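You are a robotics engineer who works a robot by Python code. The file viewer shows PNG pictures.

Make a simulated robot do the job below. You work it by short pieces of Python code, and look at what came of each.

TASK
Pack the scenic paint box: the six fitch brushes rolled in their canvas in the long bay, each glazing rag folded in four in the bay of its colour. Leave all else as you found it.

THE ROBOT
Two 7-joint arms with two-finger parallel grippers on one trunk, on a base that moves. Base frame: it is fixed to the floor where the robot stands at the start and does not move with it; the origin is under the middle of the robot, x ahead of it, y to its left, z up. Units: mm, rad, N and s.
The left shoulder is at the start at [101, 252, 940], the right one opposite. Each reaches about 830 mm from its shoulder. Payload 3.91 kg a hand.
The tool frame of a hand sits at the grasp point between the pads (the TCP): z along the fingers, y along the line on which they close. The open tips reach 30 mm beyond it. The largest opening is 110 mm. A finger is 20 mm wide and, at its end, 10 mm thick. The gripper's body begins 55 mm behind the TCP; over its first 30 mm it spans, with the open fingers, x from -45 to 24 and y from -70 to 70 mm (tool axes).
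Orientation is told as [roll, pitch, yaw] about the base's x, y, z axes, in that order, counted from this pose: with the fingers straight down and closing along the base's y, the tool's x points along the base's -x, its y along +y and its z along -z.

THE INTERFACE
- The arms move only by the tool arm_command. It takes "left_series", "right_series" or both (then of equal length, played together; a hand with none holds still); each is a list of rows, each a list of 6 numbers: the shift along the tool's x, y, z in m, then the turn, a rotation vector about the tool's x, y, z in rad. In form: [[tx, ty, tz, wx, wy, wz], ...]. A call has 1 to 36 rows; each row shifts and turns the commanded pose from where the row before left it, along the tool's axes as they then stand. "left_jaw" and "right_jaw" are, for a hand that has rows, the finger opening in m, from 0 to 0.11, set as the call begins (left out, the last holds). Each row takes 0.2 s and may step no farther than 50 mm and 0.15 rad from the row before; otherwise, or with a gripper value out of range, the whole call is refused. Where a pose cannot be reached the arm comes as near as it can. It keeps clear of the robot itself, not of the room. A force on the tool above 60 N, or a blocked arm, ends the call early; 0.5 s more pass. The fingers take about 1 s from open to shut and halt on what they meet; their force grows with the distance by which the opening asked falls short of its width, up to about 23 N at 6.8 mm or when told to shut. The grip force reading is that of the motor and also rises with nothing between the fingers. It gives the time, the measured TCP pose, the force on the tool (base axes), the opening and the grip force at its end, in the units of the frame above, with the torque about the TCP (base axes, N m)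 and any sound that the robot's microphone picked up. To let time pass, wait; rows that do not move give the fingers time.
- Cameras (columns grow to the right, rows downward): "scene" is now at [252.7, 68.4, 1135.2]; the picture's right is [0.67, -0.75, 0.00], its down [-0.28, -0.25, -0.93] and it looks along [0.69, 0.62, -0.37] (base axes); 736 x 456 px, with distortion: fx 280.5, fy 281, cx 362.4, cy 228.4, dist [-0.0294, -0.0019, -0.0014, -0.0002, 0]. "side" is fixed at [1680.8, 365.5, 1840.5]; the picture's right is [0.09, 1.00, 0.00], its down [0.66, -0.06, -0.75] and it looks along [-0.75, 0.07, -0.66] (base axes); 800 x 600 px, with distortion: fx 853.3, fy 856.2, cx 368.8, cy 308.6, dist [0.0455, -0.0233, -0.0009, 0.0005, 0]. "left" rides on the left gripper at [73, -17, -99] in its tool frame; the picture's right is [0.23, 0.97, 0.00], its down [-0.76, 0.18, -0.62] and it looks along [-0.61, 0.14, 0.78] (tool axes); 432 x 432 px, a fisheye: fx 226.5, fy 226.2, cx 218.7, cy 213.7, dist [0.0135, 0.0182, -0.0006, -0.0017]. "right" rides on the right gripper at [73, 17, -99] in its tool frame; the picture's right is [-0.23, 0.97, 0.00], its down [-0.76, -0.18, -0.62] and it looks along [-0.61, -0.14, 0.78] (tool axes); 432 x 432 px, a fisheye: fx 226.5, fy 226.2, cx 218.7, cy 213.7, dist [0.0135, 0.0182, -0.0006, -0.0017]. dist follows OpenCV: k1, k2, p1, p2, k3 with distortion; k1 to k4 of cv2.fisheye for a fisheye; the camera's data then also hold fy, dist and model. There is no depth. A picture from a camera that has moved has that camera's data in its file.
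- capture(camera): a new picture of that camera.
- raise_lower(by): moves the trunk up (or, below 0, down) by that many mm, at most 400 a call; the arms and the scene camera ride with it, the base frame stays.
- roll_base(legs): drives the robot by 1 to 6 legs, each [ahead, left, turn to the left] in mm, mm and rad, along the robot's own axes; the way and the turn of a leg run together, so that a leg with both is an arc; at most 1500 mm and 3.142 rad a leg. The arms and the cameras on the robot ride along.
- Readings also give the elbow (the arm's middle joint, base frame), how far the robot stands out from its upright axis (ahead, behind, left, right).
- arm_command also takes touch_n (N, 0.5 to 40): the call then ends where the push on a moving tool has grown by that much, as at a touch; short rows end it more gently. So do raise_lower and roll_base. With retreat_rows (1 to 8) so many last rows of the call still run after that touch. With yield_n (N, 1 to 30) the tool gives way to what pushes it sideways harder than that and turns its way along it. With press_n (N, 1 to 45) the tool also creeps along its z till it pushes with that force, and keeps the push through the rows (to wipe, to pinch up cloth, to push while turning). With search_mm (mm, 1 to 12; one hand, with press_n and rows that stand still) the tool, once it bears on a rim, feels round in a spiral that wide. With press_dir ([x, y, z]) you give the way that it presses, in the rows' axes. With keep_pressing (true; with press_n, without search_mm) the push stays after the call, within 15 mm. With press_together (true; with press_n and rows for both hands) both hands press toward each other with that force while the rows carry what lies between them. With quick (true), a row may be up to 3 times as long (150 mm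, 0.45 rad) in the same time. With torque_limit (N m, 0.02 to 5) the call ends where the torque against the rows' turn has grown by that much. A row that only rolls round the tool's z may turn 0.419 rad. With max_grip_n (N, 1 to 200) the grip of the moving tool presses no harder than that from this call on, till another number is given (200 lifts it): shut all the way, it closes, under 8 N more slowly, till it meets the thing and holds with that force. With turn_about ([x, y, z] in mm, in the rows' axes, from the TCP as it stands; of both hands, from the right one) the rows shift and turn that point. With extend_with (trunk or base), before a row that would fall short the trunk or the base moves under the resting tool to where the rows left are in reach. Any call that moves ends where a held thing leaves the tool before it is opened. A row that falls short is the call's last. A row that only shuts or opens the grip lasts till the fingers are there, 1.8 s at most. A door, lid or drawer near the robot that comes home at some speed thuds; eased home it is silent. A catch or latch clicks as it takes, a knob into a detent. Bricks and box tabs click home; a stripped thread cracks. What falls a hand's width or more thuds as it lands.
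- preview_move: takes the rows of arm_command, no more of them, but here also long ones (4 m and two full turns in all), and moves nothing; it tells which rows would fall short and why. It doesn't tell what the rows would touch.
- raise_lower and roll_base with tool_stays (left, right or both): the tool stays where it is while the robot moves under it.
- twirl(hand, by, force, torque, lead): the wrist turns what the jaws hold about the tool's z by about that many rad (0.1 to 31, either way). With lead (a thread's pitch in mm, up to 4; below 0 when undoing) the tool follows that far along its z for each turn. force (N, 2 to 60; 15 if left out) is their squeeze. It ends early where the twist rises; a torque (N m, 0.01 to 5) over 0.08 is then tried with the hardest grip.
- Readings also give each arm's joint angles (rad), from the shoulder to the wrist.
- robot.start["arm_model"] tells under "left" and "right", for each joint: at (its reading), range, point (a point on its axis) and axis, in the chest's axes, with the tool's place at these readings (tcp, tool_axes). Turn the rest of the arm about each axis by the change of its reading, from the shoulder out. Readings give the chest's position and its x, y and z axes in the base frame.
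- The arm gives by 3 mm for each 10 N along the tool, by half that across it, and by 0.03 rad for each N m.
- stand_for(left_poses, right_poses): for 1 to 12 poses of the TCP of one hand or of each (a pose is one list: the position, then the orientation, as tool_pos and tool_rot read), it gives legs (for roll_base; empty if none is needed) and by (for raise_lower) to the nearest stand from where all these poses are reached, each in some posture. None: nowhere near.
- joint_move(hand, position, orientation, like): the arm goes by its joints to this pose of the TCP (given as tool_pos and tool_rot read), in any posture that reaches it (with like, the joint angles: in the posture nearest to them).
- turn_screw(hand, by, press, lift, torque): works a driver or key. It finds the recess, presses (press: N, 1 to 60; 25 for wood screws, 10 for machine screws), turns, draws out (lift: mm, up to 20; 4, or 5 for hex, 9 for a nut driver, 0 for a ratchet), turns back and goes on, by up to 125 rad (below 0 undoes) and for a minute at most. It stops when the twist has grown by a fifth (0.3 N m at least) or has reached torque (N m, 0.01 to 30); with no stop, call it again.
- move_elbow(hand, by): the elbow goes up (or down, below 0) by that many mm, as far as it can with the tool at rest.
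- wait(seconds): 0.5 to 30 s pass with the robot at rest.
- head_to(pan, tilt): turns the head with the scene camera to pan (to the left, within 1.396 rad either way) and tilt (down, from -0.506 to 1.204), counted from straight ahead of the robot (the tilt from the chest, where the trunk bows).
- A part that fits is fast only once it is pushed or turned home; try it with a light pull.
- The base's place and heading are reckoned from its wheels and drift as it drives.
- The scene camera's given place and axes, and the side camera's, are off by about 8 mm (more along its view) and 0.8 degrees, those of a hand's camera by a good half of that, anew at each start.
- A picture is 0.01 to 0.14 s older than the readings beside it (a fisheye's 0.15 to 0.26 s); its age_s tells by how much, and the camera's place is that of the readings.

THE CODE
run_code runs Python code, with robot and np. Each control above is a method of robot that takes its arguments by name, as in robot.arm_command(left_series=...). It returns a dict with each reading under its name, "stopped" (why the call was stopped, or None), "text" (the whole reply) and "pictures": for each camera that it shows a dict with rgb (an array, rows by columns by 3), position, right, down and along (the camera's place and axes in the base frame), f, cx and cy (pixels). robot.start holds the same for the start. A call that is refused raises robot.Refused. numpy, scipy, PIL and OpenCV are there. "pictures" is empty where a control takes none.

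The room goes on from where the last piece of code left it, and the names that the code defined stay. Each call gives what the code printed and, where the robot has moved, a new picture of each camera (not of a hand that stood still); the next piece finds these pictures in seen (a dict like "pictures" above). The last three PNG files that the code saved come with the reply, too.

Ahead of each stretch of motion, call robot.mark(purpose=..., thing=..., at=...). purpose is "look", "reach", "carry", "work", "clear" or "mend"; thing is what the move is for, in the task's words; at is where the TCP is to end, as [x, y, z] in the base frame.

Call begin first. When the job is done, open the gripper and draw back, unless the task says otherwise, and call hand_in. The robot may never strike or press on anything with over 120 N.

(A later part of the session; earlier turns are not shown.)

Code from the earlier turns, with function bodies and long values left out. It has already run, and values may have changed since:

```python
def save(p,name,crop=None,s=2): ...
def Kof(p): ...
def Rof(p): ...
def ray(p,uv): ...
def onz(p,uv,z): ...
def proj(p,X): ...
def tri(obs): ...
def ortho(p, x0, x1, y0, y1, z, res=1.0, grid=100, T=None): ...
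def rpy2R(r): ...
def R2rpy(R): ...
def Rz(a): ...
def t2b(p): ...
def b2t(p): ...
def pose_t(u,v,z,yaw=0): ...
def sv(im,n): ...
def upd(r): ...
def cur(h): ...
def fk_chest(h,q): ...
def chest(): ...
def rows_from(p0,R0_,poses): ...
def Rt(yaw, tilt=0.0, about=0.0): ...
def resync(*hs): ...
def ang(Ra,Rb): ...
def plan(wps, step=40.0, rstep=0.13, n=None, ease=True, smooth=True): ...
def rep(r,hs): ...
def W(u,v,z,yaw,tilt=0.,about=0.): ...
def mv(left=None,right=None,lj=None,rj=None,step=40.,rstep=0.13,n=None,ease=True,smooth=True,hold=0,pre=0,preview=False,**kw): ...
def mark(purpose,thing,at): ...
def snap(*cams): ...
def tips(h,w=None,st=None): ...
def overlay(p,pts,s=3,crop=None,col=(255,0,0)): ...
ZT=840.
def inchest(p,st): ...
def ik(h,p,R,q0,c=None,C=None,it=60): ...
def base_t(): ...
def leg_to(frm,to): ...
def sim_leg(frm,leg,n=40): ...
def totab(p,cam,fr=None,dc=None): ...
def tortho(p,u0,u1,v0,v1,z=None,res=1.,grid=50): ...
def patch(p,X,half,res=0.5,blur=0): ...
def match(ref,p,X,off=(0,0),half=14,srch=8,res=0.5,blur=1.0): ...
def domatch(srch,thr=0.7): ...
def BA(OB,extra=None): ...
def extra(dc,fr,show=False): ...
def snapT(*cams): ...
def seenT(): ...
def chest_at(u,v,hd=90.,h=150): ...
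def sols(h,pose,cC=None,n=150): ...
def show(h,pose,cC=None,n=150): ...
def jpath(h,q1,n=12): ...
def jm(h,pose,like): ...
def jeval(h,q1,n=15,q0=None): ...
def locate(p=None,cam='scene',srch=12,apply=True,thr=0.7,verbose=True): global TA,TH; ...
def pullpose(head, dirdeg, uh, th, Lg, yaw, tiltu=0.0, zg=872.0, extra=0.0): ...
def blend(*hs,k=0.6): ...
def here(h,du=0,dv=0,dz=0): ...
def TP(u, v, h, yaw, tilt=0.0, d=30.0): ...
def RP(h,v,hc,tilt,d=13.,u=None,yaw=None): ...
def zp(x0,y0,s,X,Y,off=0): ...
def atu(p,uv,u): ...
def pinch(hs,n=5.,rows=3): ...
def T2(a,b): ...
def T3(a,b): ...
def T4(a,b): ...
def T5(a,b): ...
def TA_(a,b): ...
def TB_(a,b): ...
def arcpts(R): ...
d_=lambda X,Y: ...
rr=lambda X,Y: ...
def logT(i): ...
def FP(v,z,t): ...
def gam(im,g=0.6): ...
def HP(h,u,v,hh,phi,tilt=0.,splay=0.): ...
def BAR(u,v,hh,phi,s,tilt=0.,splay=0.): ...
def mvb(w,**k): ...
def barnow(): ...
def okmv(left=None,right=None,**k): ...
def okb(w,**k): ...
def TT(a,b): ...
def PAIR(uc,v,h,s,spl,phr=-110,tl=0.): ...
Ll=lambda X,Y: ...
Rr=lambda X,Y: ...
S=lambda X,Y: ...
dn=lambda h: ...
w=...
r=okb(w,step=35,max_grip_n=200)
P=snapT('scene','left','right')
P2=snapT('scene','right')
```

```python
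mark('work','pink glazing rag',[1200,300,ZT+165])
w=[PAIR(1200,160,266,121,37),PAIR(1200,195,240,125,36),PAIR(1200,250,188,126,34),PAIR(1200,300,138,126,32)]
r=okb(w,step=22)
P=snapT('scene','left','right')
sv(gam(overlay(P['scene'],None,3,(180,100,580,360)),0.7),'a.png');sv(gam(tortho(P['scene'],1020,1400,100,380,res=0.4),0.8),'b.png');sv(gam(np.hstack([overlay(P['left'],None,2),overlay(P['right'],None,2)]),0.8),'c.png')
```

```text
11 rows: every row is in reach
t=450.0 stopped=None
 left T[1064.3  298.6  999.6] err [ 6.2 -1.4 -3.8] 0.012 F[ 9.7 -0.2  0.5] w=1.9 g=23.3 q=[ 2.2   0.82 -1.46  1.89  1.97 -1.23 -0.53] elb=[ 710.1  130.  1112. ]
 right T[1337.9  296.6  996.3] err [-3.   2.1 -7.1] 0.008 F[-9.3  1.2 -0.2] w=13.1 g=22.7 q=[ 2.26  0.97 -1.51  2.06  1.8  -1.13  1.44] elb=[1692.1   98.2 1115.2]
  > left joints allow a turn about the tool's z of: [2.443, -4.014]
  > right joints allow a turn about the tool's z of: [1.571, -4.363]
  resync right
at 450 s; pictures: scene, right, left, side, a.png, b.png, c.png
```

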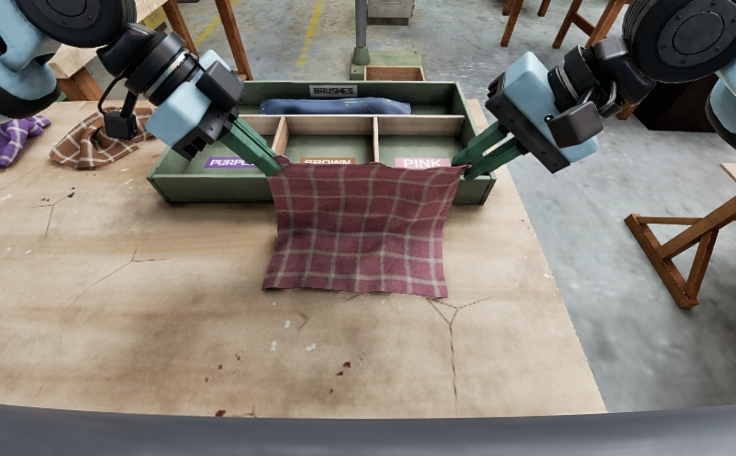

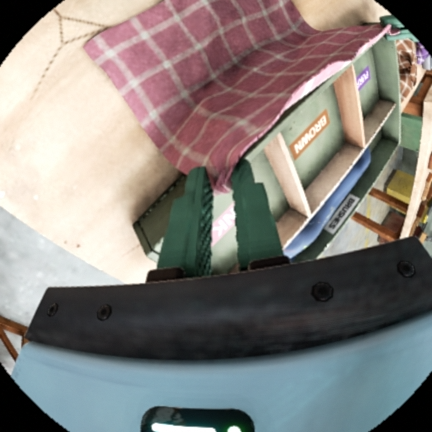

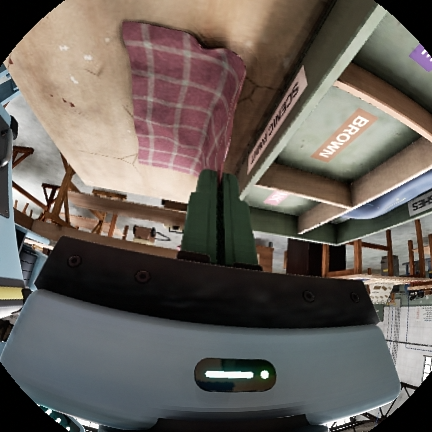

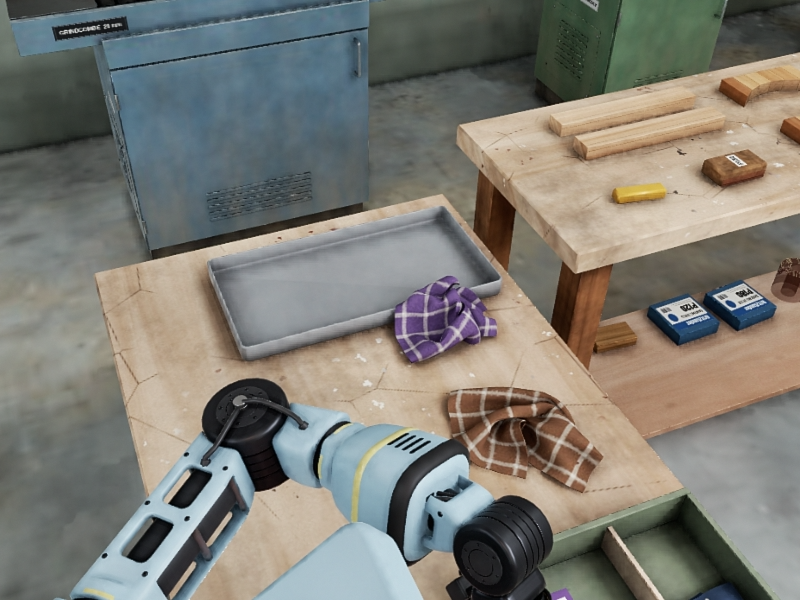

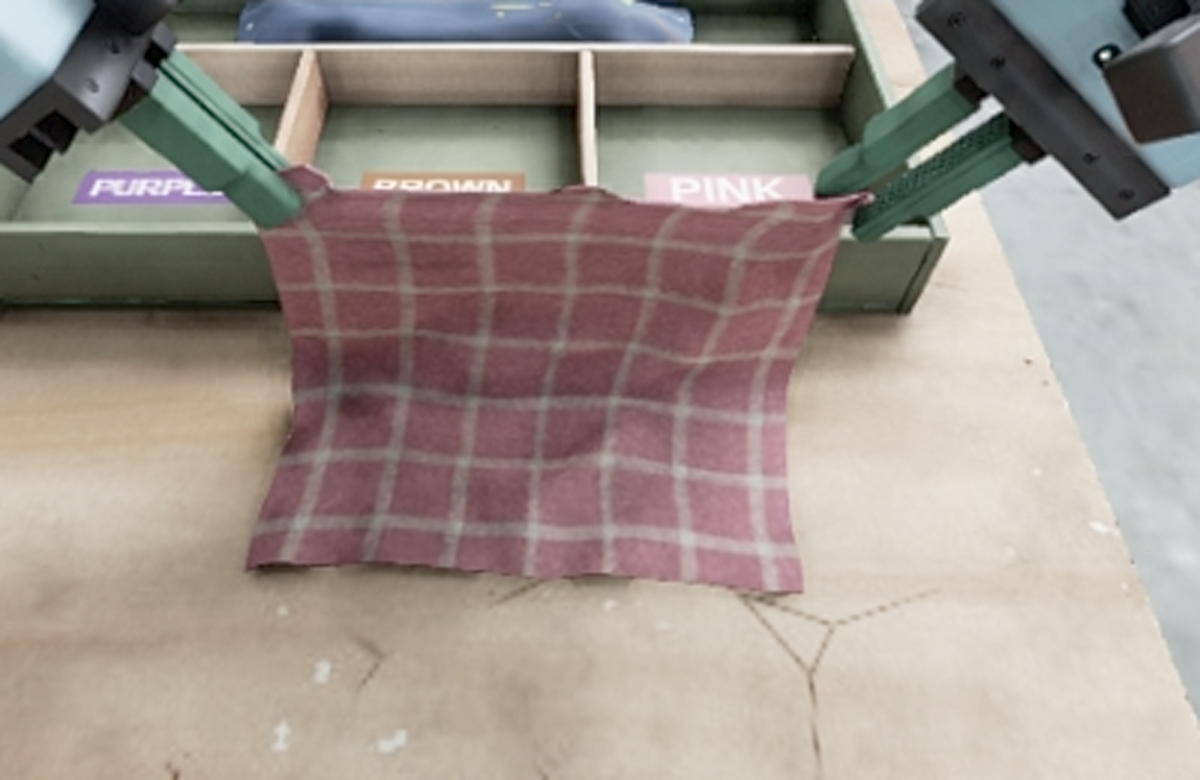

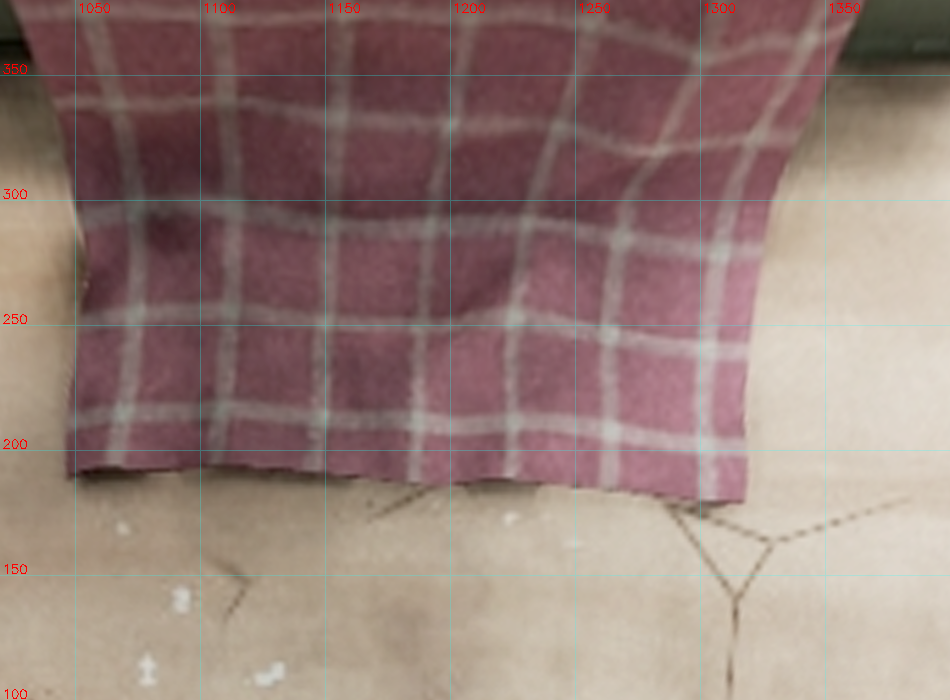

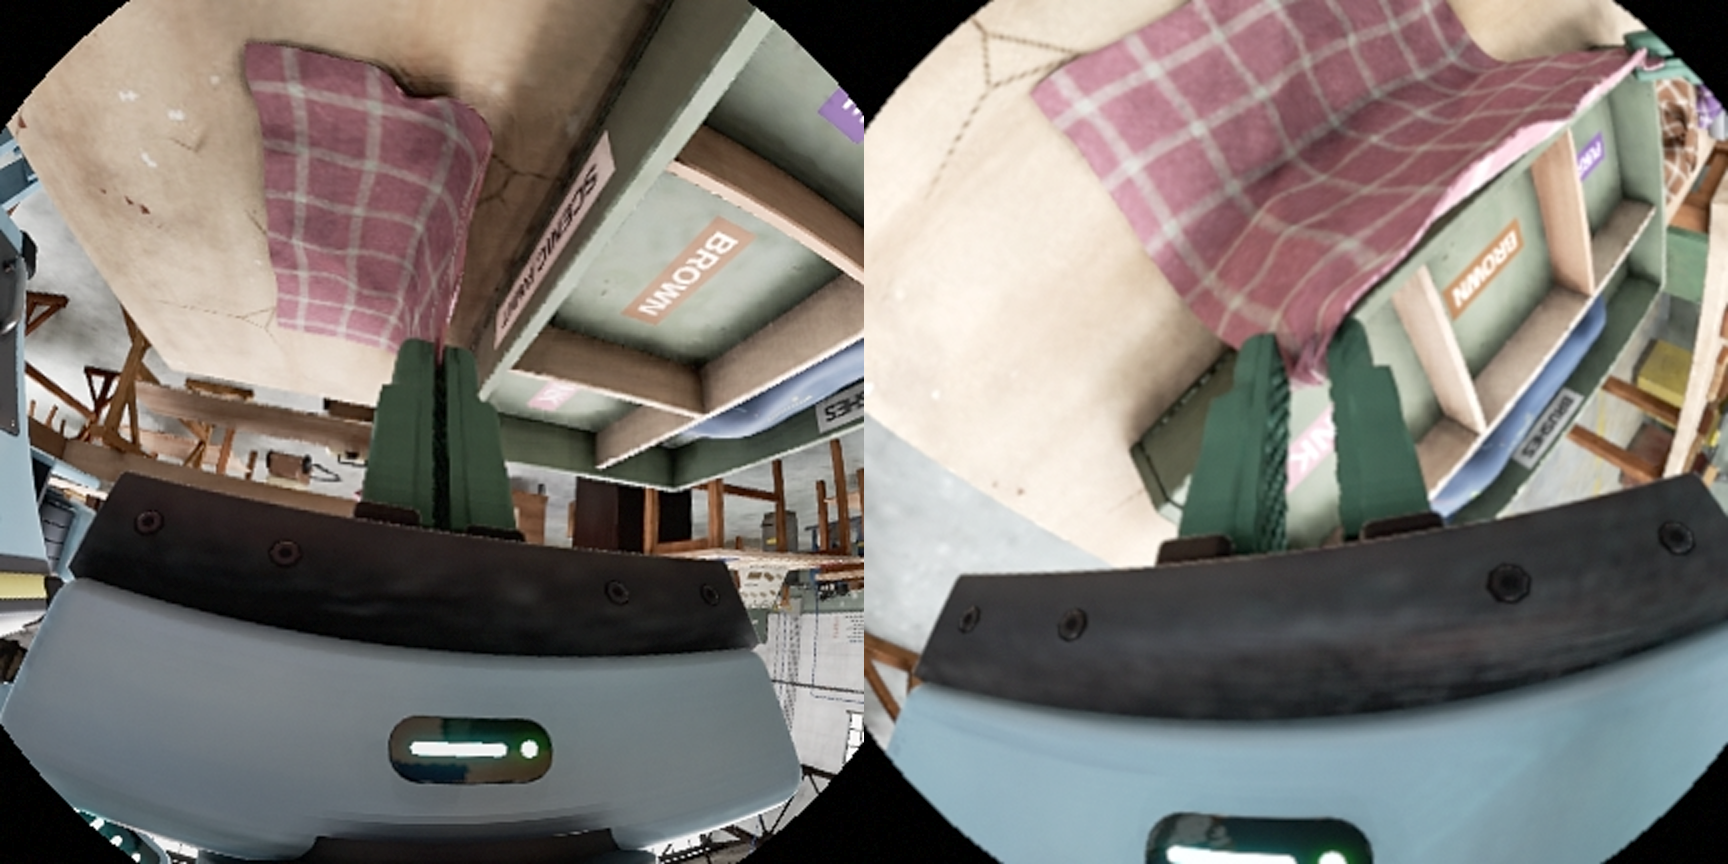

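```python
def onv(p,uv,v):
    d=ray(p,uv)[0];o=np.array(p['position'],float);return o+d*(v-o[1])/d[1]
S=lambda X,Y: zp(180,100,3,X,Y)
for nm,q in [('Ledge',(262,232)),('tab',(280,170)),('tab2',(312,165)),('L1',(312,232)),('L2',(398,235)),('L4',(572,238)),('L6',(737,256)),('L7',(812,258)),('Rtip',(870,196)),('Redge',(835,250)),('top',(575,187)),('row2',(565,291)),('row3',(555,345))]:
    print(nm,onv(P['scene'],S(*q),300))
for h in('left','right'):
    p,R=cur(h);print(h,b2t(p+R[:,2]*30))
sv(gam(overlay(P['scene'],None,10,(240,135,320,200)),0.6),'a.png');sv(gam(overlay(P['scene'],None,10,(420,135,500,200)),0.6),'b.png')
```

```text
Ledge [1065.3  300.   958.6]
tab [1082.6  300.   993.9]
tab2 [1096.6  300.   996.5]
L1 [1088.   300.   958.7]
L2 [1126.5  300.   956.9]
L4 [1205.   300.   955.4]
L6 [1281.5  300.   944.5]
L7 [1316.6  300.   943.5]
Rtip [1332.1  300.   981.1]
Redge [1325.9  300.   948.8]
top [1205.6  300.   985.1]
row2 [1202.4  300.   920.1]
row3 [1197.7  300.   878.2]
left [1080.5  298.5  974.3]
right [1322.8  302.   971. ]
at 450 s; pictures: a.png, b.png
```

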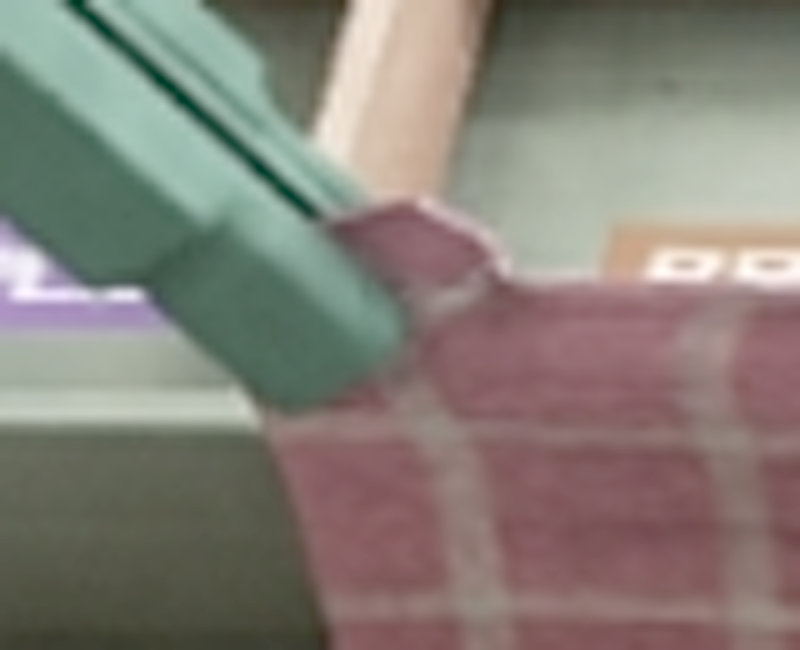

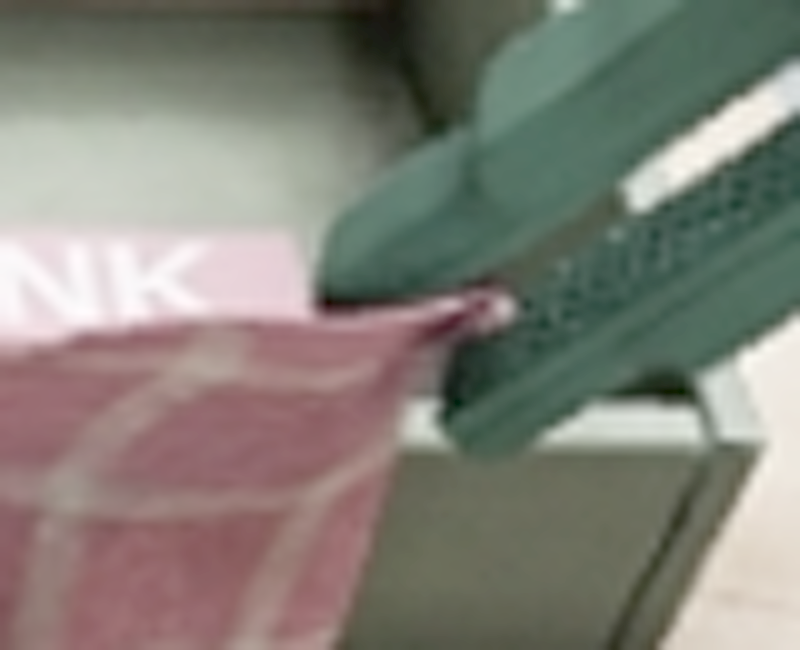

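```python
mark('work','pink glazing rag',[1183,198,ZT+40])
def PR(ul,vl,ur,vr,h,spl,tl,hr=None): return HP('left',ul,vl,h,0,tl,spl),HP('right',ur,vr,h if hr is None else hr,-105,-spl,tl)
w=[PR(1071,316,1314,310,120,30,0),PR(1064,322,1307,312,92,27,0,96),PR(1062,288,1305,276,88,23,4,92),PR(1061,250,1305,236,66,18,9,70),PR(1061,222,1305,207,38,13,13,42),PR(1061,206,1305,190,13,10,16,16)]
r=okb(w,step=22)
P=snapT('scene','left','right')
sv(gam(overlay(P['scene'],None,4,(200,150,520,350)),0.7),'a.png');sv(gam(tortho(P['scene'],1000,1380,120,380,res=0.4,z=ZT+4),0.8),'b.png');sv(gam(np.hstack([overlay(P['left'],None,3,(80,80,380,300)),overlay(P['right'],None,3,(130,60,430,280))]),0.8),'c.png')
```

```text
11 rows: every row is in reach
t=452.9 stopped=None
 left T[1060.9  196.8  881.5] err [ 5.1 -1.1  0.1] 0.016 F[10.3 -0.9  0.9] w=1.9 g=23.1 q=[ 2.19  0.78 -1.74  2.44  1.22 -1.29  0.1 ] elb=[ 717.   138.5 1098.1]
 right T[1309.   179.4  887.6] err [ 1.3 -1.3  3.2] 0.012 F[-10.5   1.4  -0.5] w=13.2 g=22.1 q=[ 2.25  0.72 -1.78  2.51  1.21 -1.4   2.12] elb=[1633.2  156.2 1118. ]
  > left joints allow a turn about the tool's z of: [3.491, -2.967]
  > right joints allow a turn about the tool's z of: [0.873, -5.411]
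at 453 s; pictures: scene, right, left, side, a.png, b.png, c.png
```

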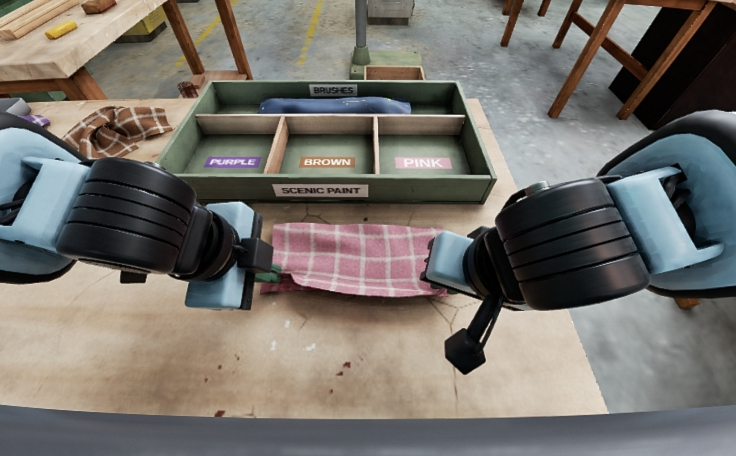

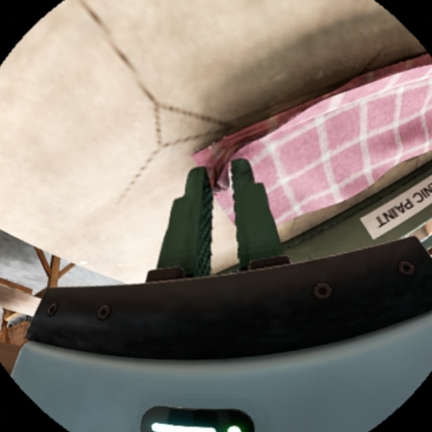

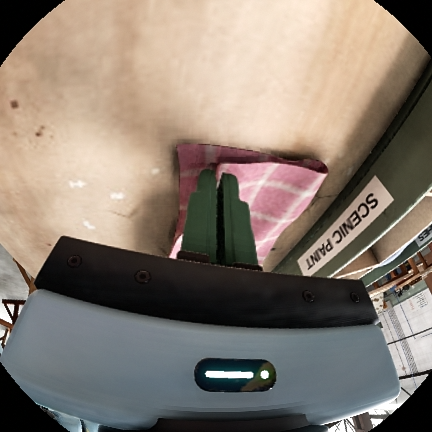

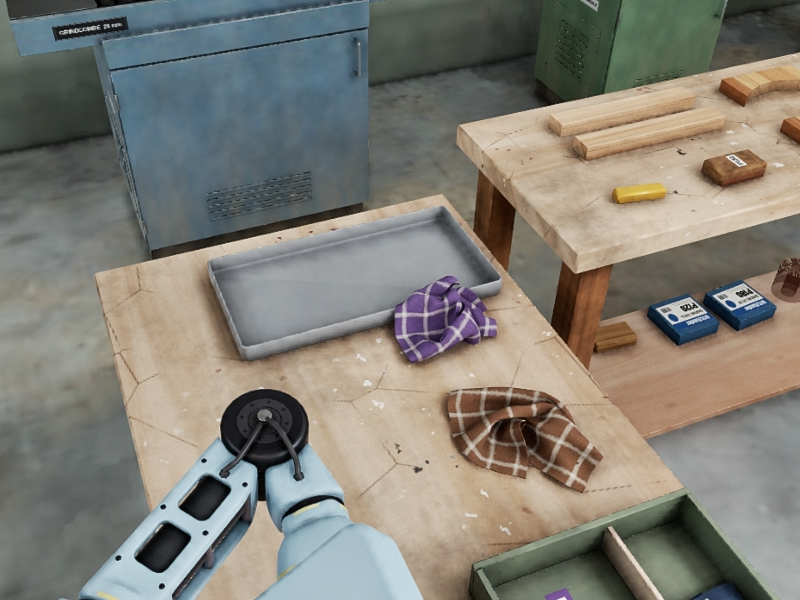

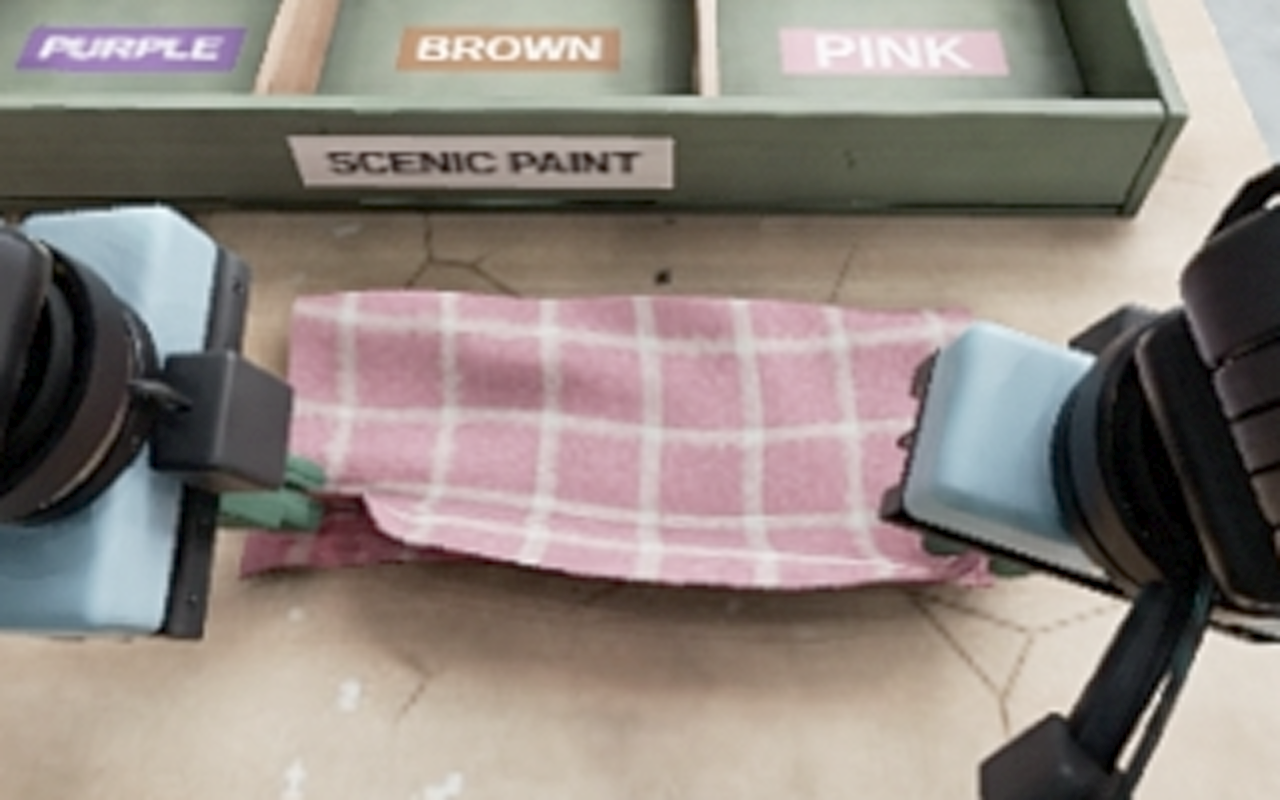

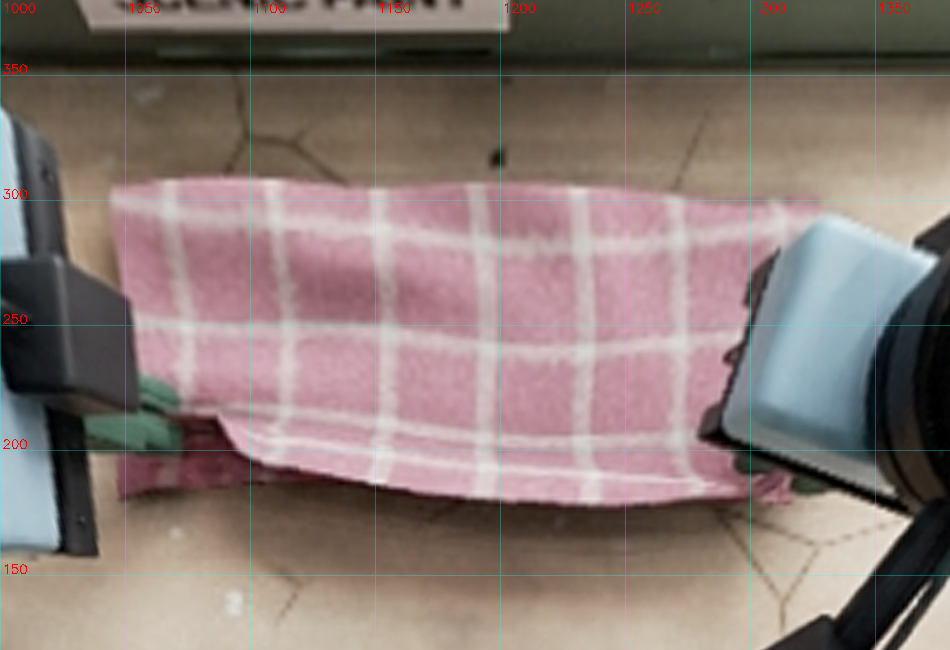

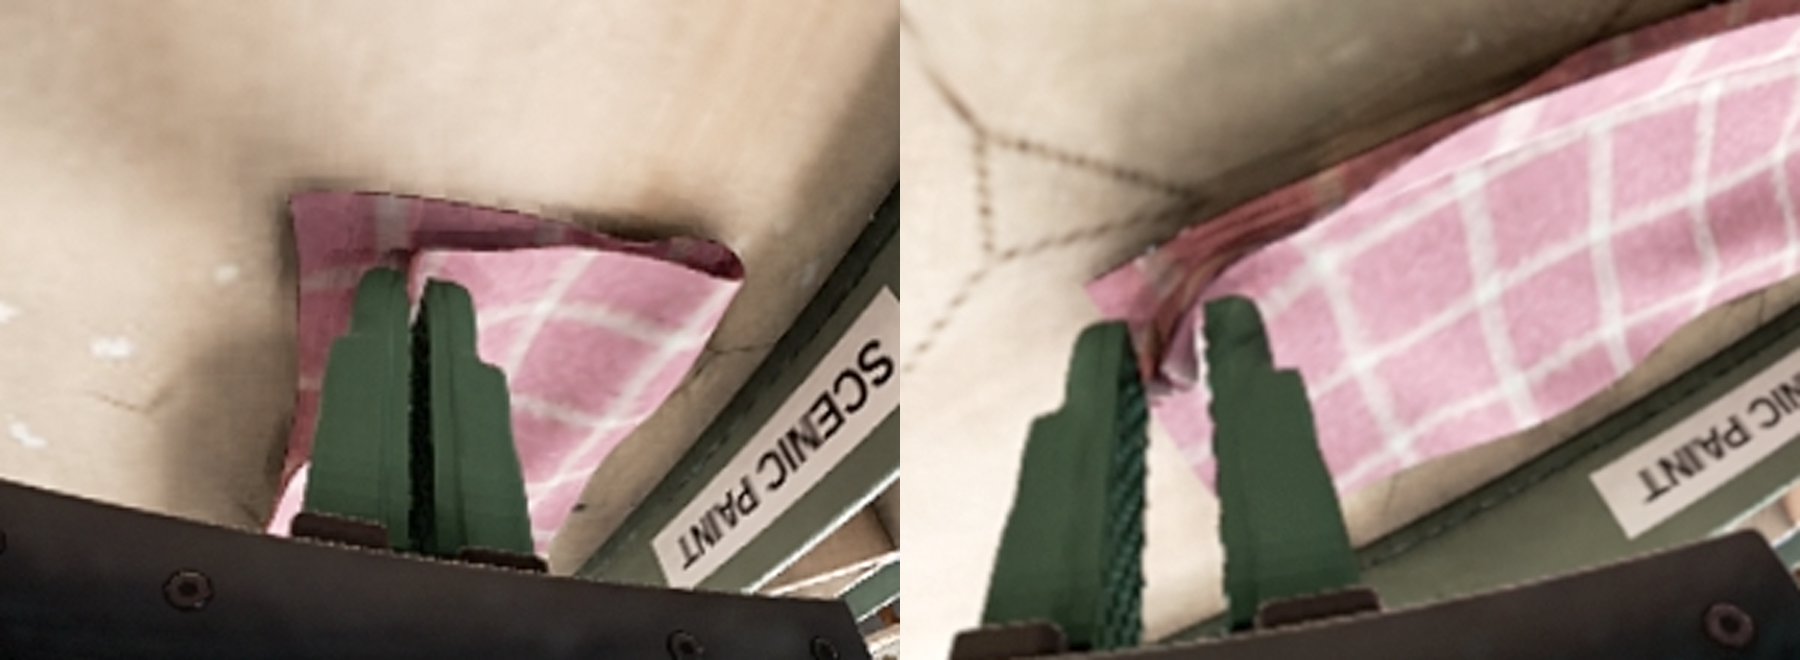

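```python
sv(gam(tortho(P['right'],1150,1360,140,340,res=0.25,z=ZT+12),1.0),'a.png');sv(gam(tortho(P['left'],1000,1210,140,340,res=0.25,z=ZT+12),0.9),'b.png')
sv(gam(overlay(P['right'],None,6,(170,90,350,250)),0.9),'c.png')
```

```text
at 453 s; pictures: a.png, b.png, c.png
```

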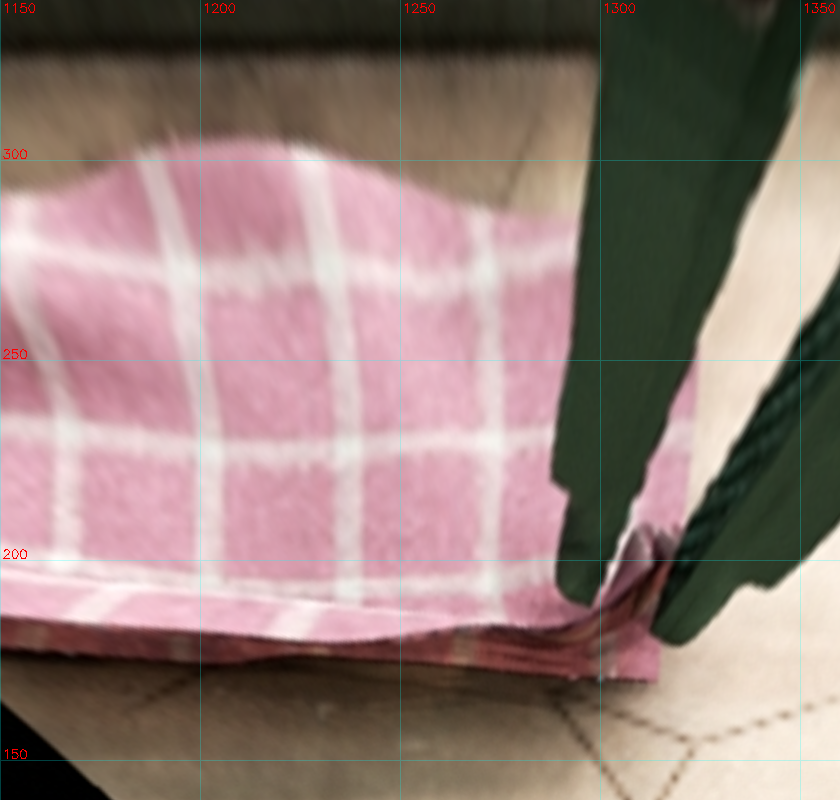

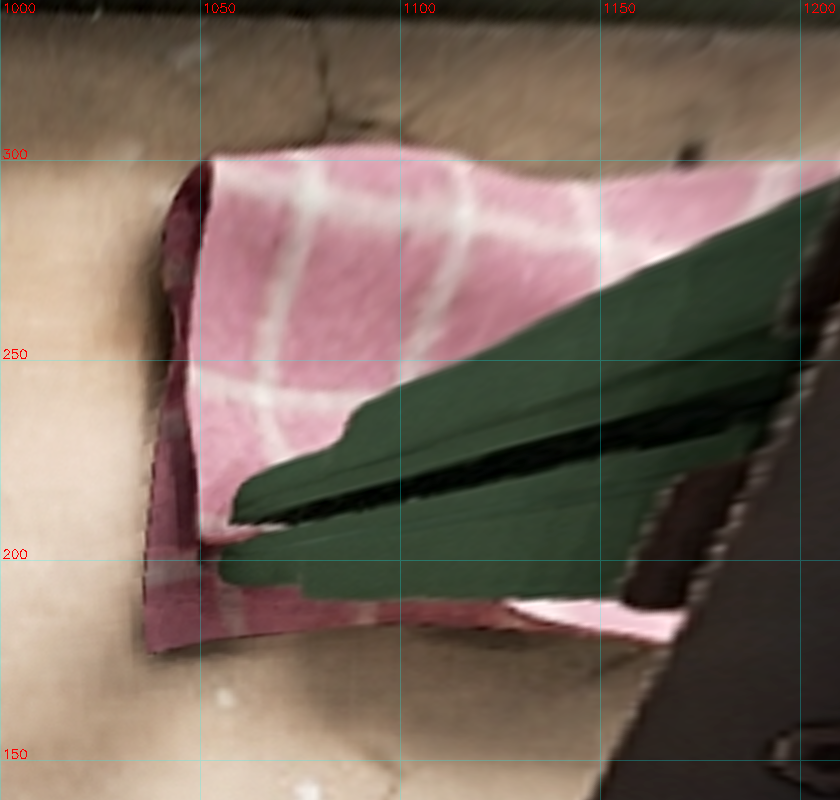

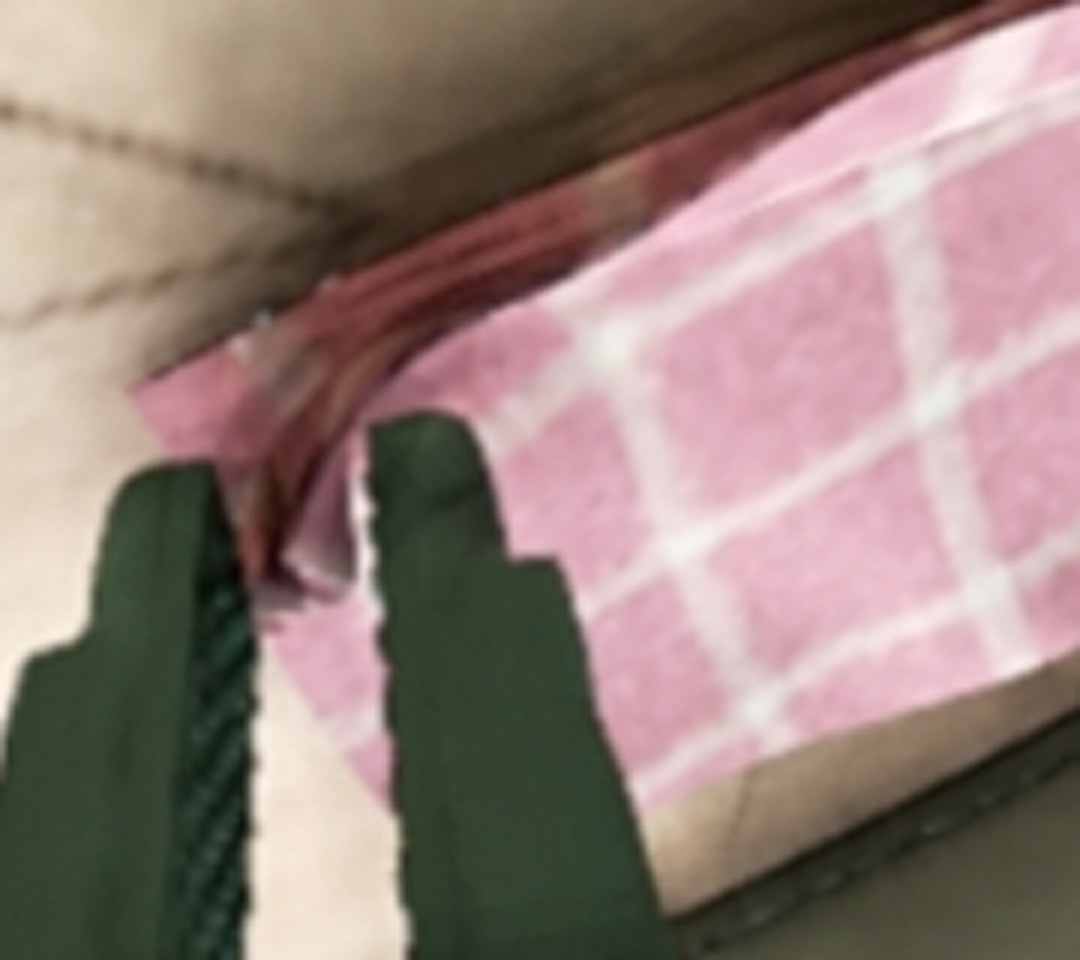

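```python
mark('work','pink glazing rag',[1183,232,ZT+40])
w=[PR(1063,250,1303,234,46,12,12,48),PR(1063,300,1303,284,55,12,8,56),PR(1063,268,1303,252,38,11,14,40),PR(1062,240,1304,225,13,10,20,16)]
r=okb(w,step=22)
P=snapT('scene','left','right')
sv(gam(tortho(P['scene'],1000,1380,120,380,res=0.4,z=ZT+6),0.8),'a.png');sv(gam(np.hstack([tortho(P['left'],1000,1180,140,350,res=0.3,z=ZT+8),tortho(P['right'],1180,1360,140,350,res=0.3,z=ZT+8)]),0.95),'b.png');sv(gam(np.hstack([overlay(P['left'],None,3,(80,80,380,300)),overlay(P['right'],None,3,(130,60,430,280))]),0.8),'c.png')
```

```text
10 rows: every row is in reach
t=455.4 stopped=None
 left T[1061.7  229.9  880.5] err [ 4.9  0.  -0.3] 0.016 F[ 9.9 -0.7  2.1] w=1.9 g=23.2 q=[ 2.21  0.77 -1.77  2.37  1.17 -1.26  0.06] elb=[ 719.9  142.9 1099.1]
 right T[1308.3  213.8  886.1] err [ 2.2 -0.   2.3] 0.007 F[-10.5   1.3   0.9] w=13.1 g=21.9 q=[ 2.27  0.7  -1.81  2.43  1.15 -1.39  2.09] elb=[1625.9  160.9 1114.9]
  > left joints allow a turn about the tool's z of: [3.491, -3.316]
  > right joints allow a turn about the tool's z of: [1.047, -5.411]
at 456 s; pictures: scene, right, left, side, a.png, b.png, c.png
```

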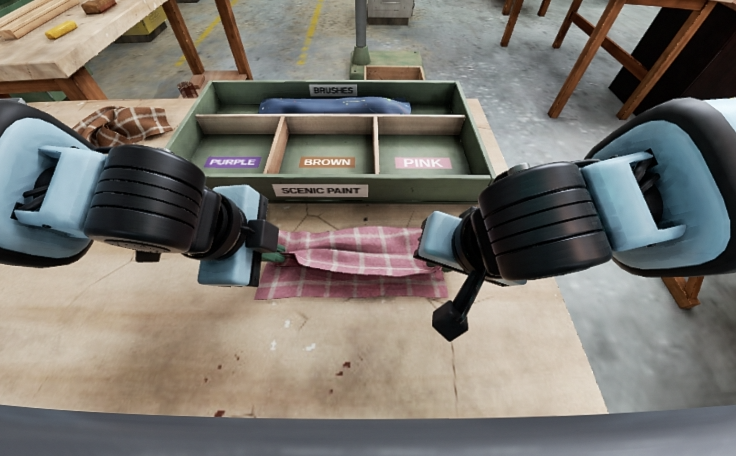

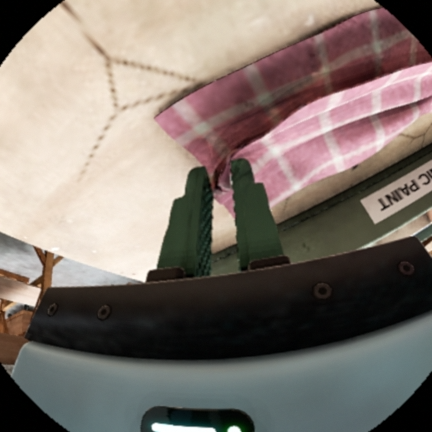

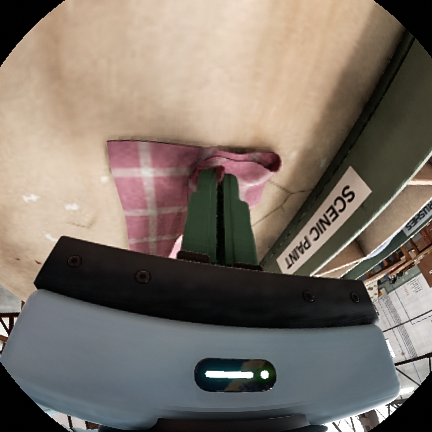

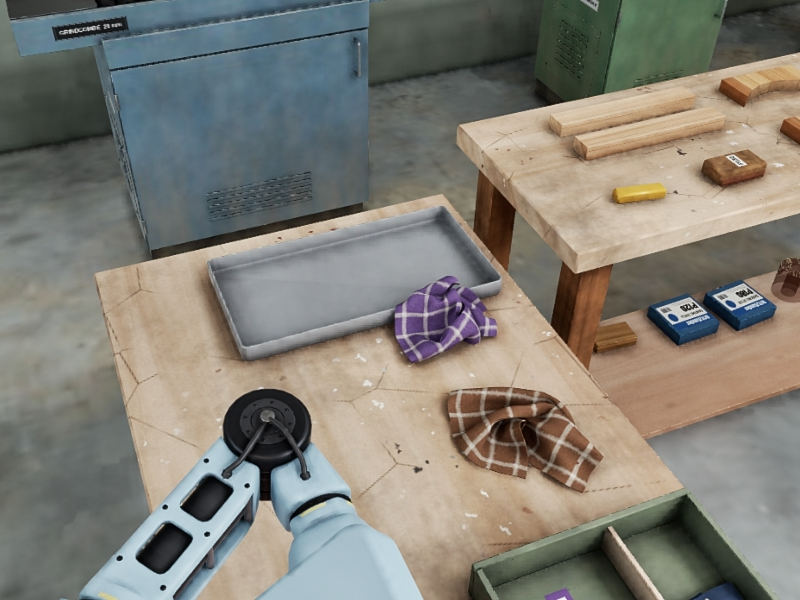

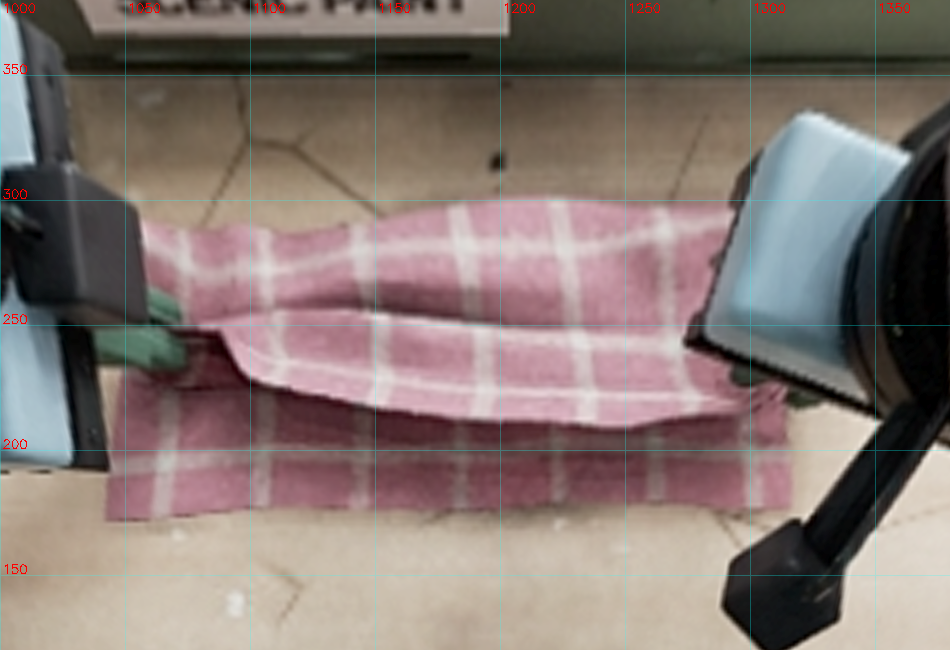

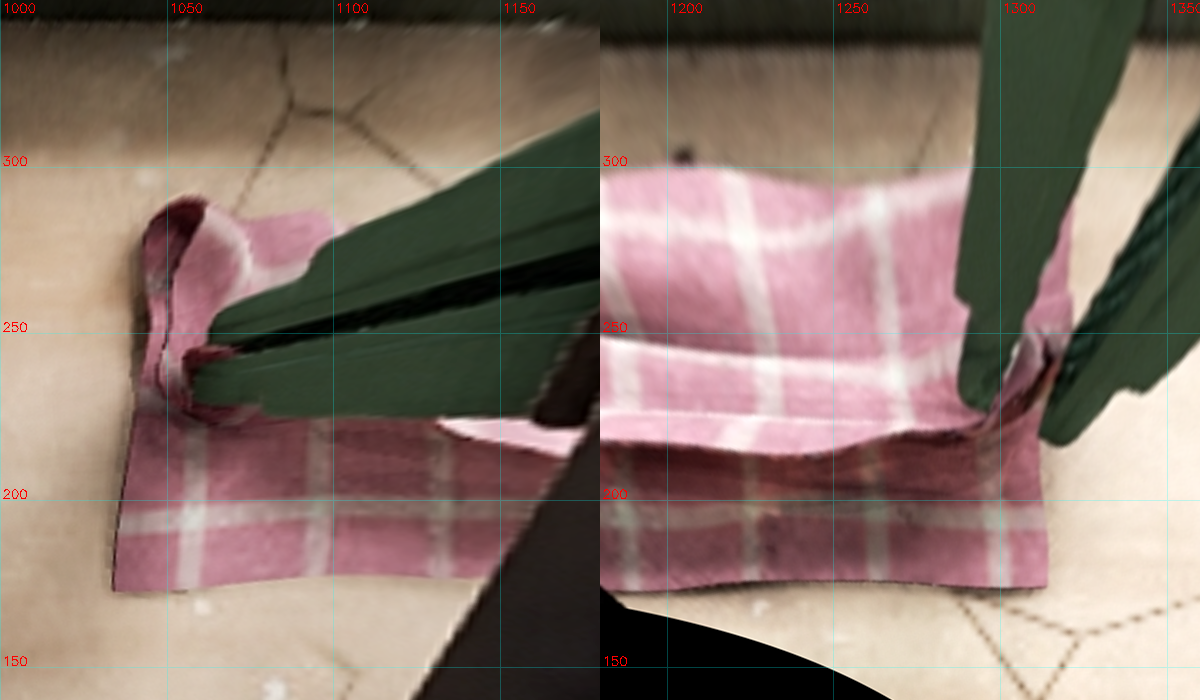

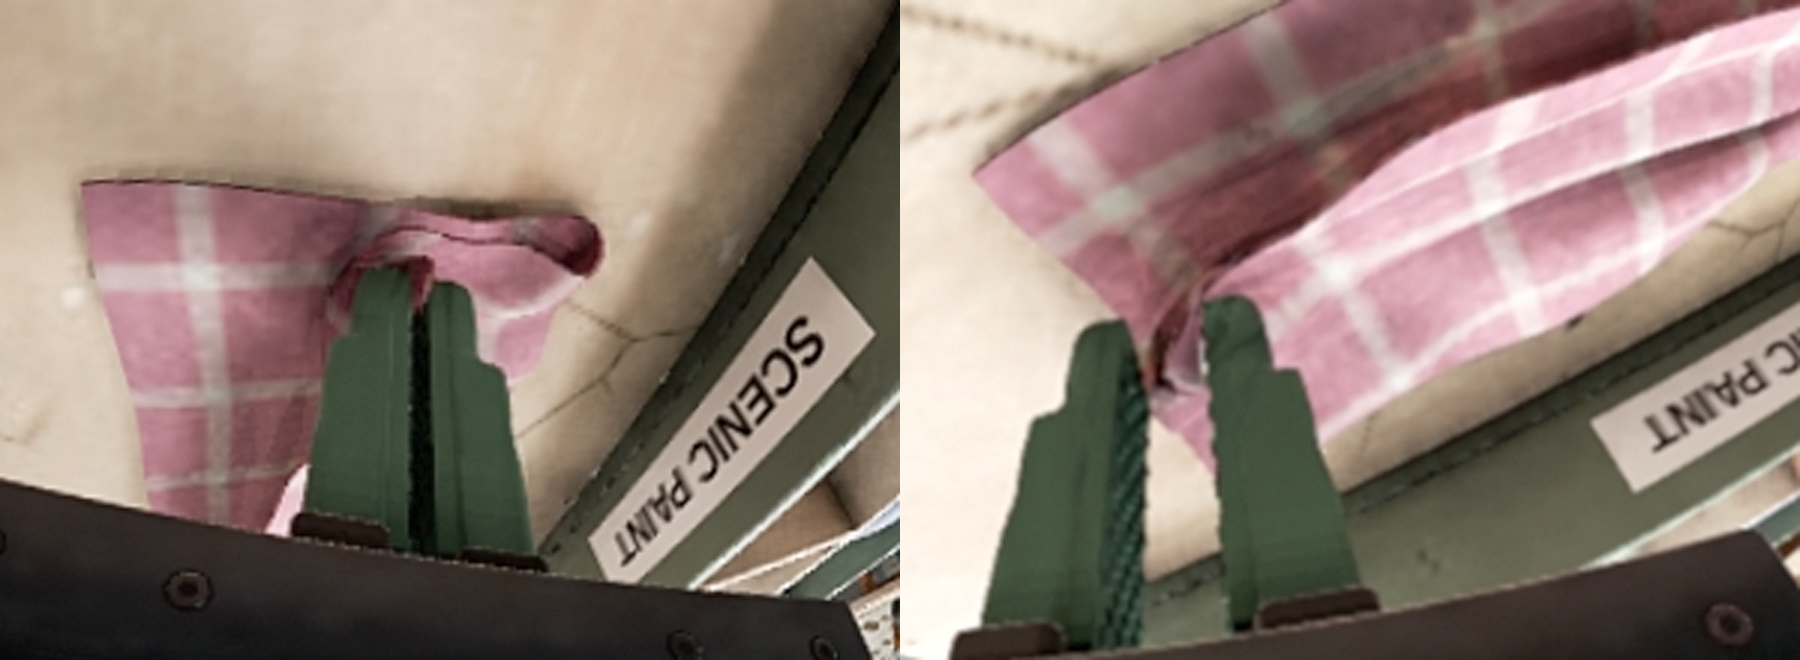

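```python
mark('mend','pink glazing rag',[1183,225,ZT+40])
w=[PR(1064,252,1301,244,78,14,14,80),PR(1064,285,1301,280,124,16,8,126),PR(1064,318,1301,314,102,14,6,104),PR(1063,338,1300,334,76,12,8,78),PR(1062,312,1299,307,70,11,12,72),PR(1061,270,1298,264,52,10,17,54),PR(1060,231,1298,224,14,10,22,17)]
r=okb(w,step=22)
P=snapT('scene','left','right')
sv(gam(tortho(P['scene'],1000,1380,120,380,res=0.4,z=ZT+6),0.8),'a.png');sv(gam(np.hstack([tortho(P['left'],1000,1180,140,350,res=0.3,z=ZT+8),tortho(P['right'],1180,1360,140,350,res=0.3,z=ZT+8)]),0.95),'b.png');sv(gam(np.hstack([overlay(P['left'],None,3,(80,80,380,300)),overlay(P['right'],None,3,(130,60,430,280))]),0.8),'c.png')
```

```text
17 rows: every row is in reach
t=459.5 stopped=None
 left T[1058.   219.8  881.1] err [ 3.2 -0.2 -0.3] 0.009 F[ 4.3 -1.   0.9] w=1.9 g=22.5 q=[ 2.21  0.77 -1.79  2.42  1.1  -1.27  0.12] elb=[ 718.1  140.8 1099.4]
 right T[1302.3  210.2  886.6] err [ 2.6 -1.7  2.2] 0.005 F[-4.5 -0.2  0.3] w=12.7 g=21.9 q=[ 2.27  0.66 -1.81  2.44  1.12 -1.42  2.15] elb=[1618.   165.3 1121.2]
  > left joints allow a turn about the tool's z of: [3.491, -3.316]
  > right joints allow a turn about the tool's z of: [1.222, -5.411]
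at 460 s; pictures: scene, right, left, side, a.png, b.png, c.png
```

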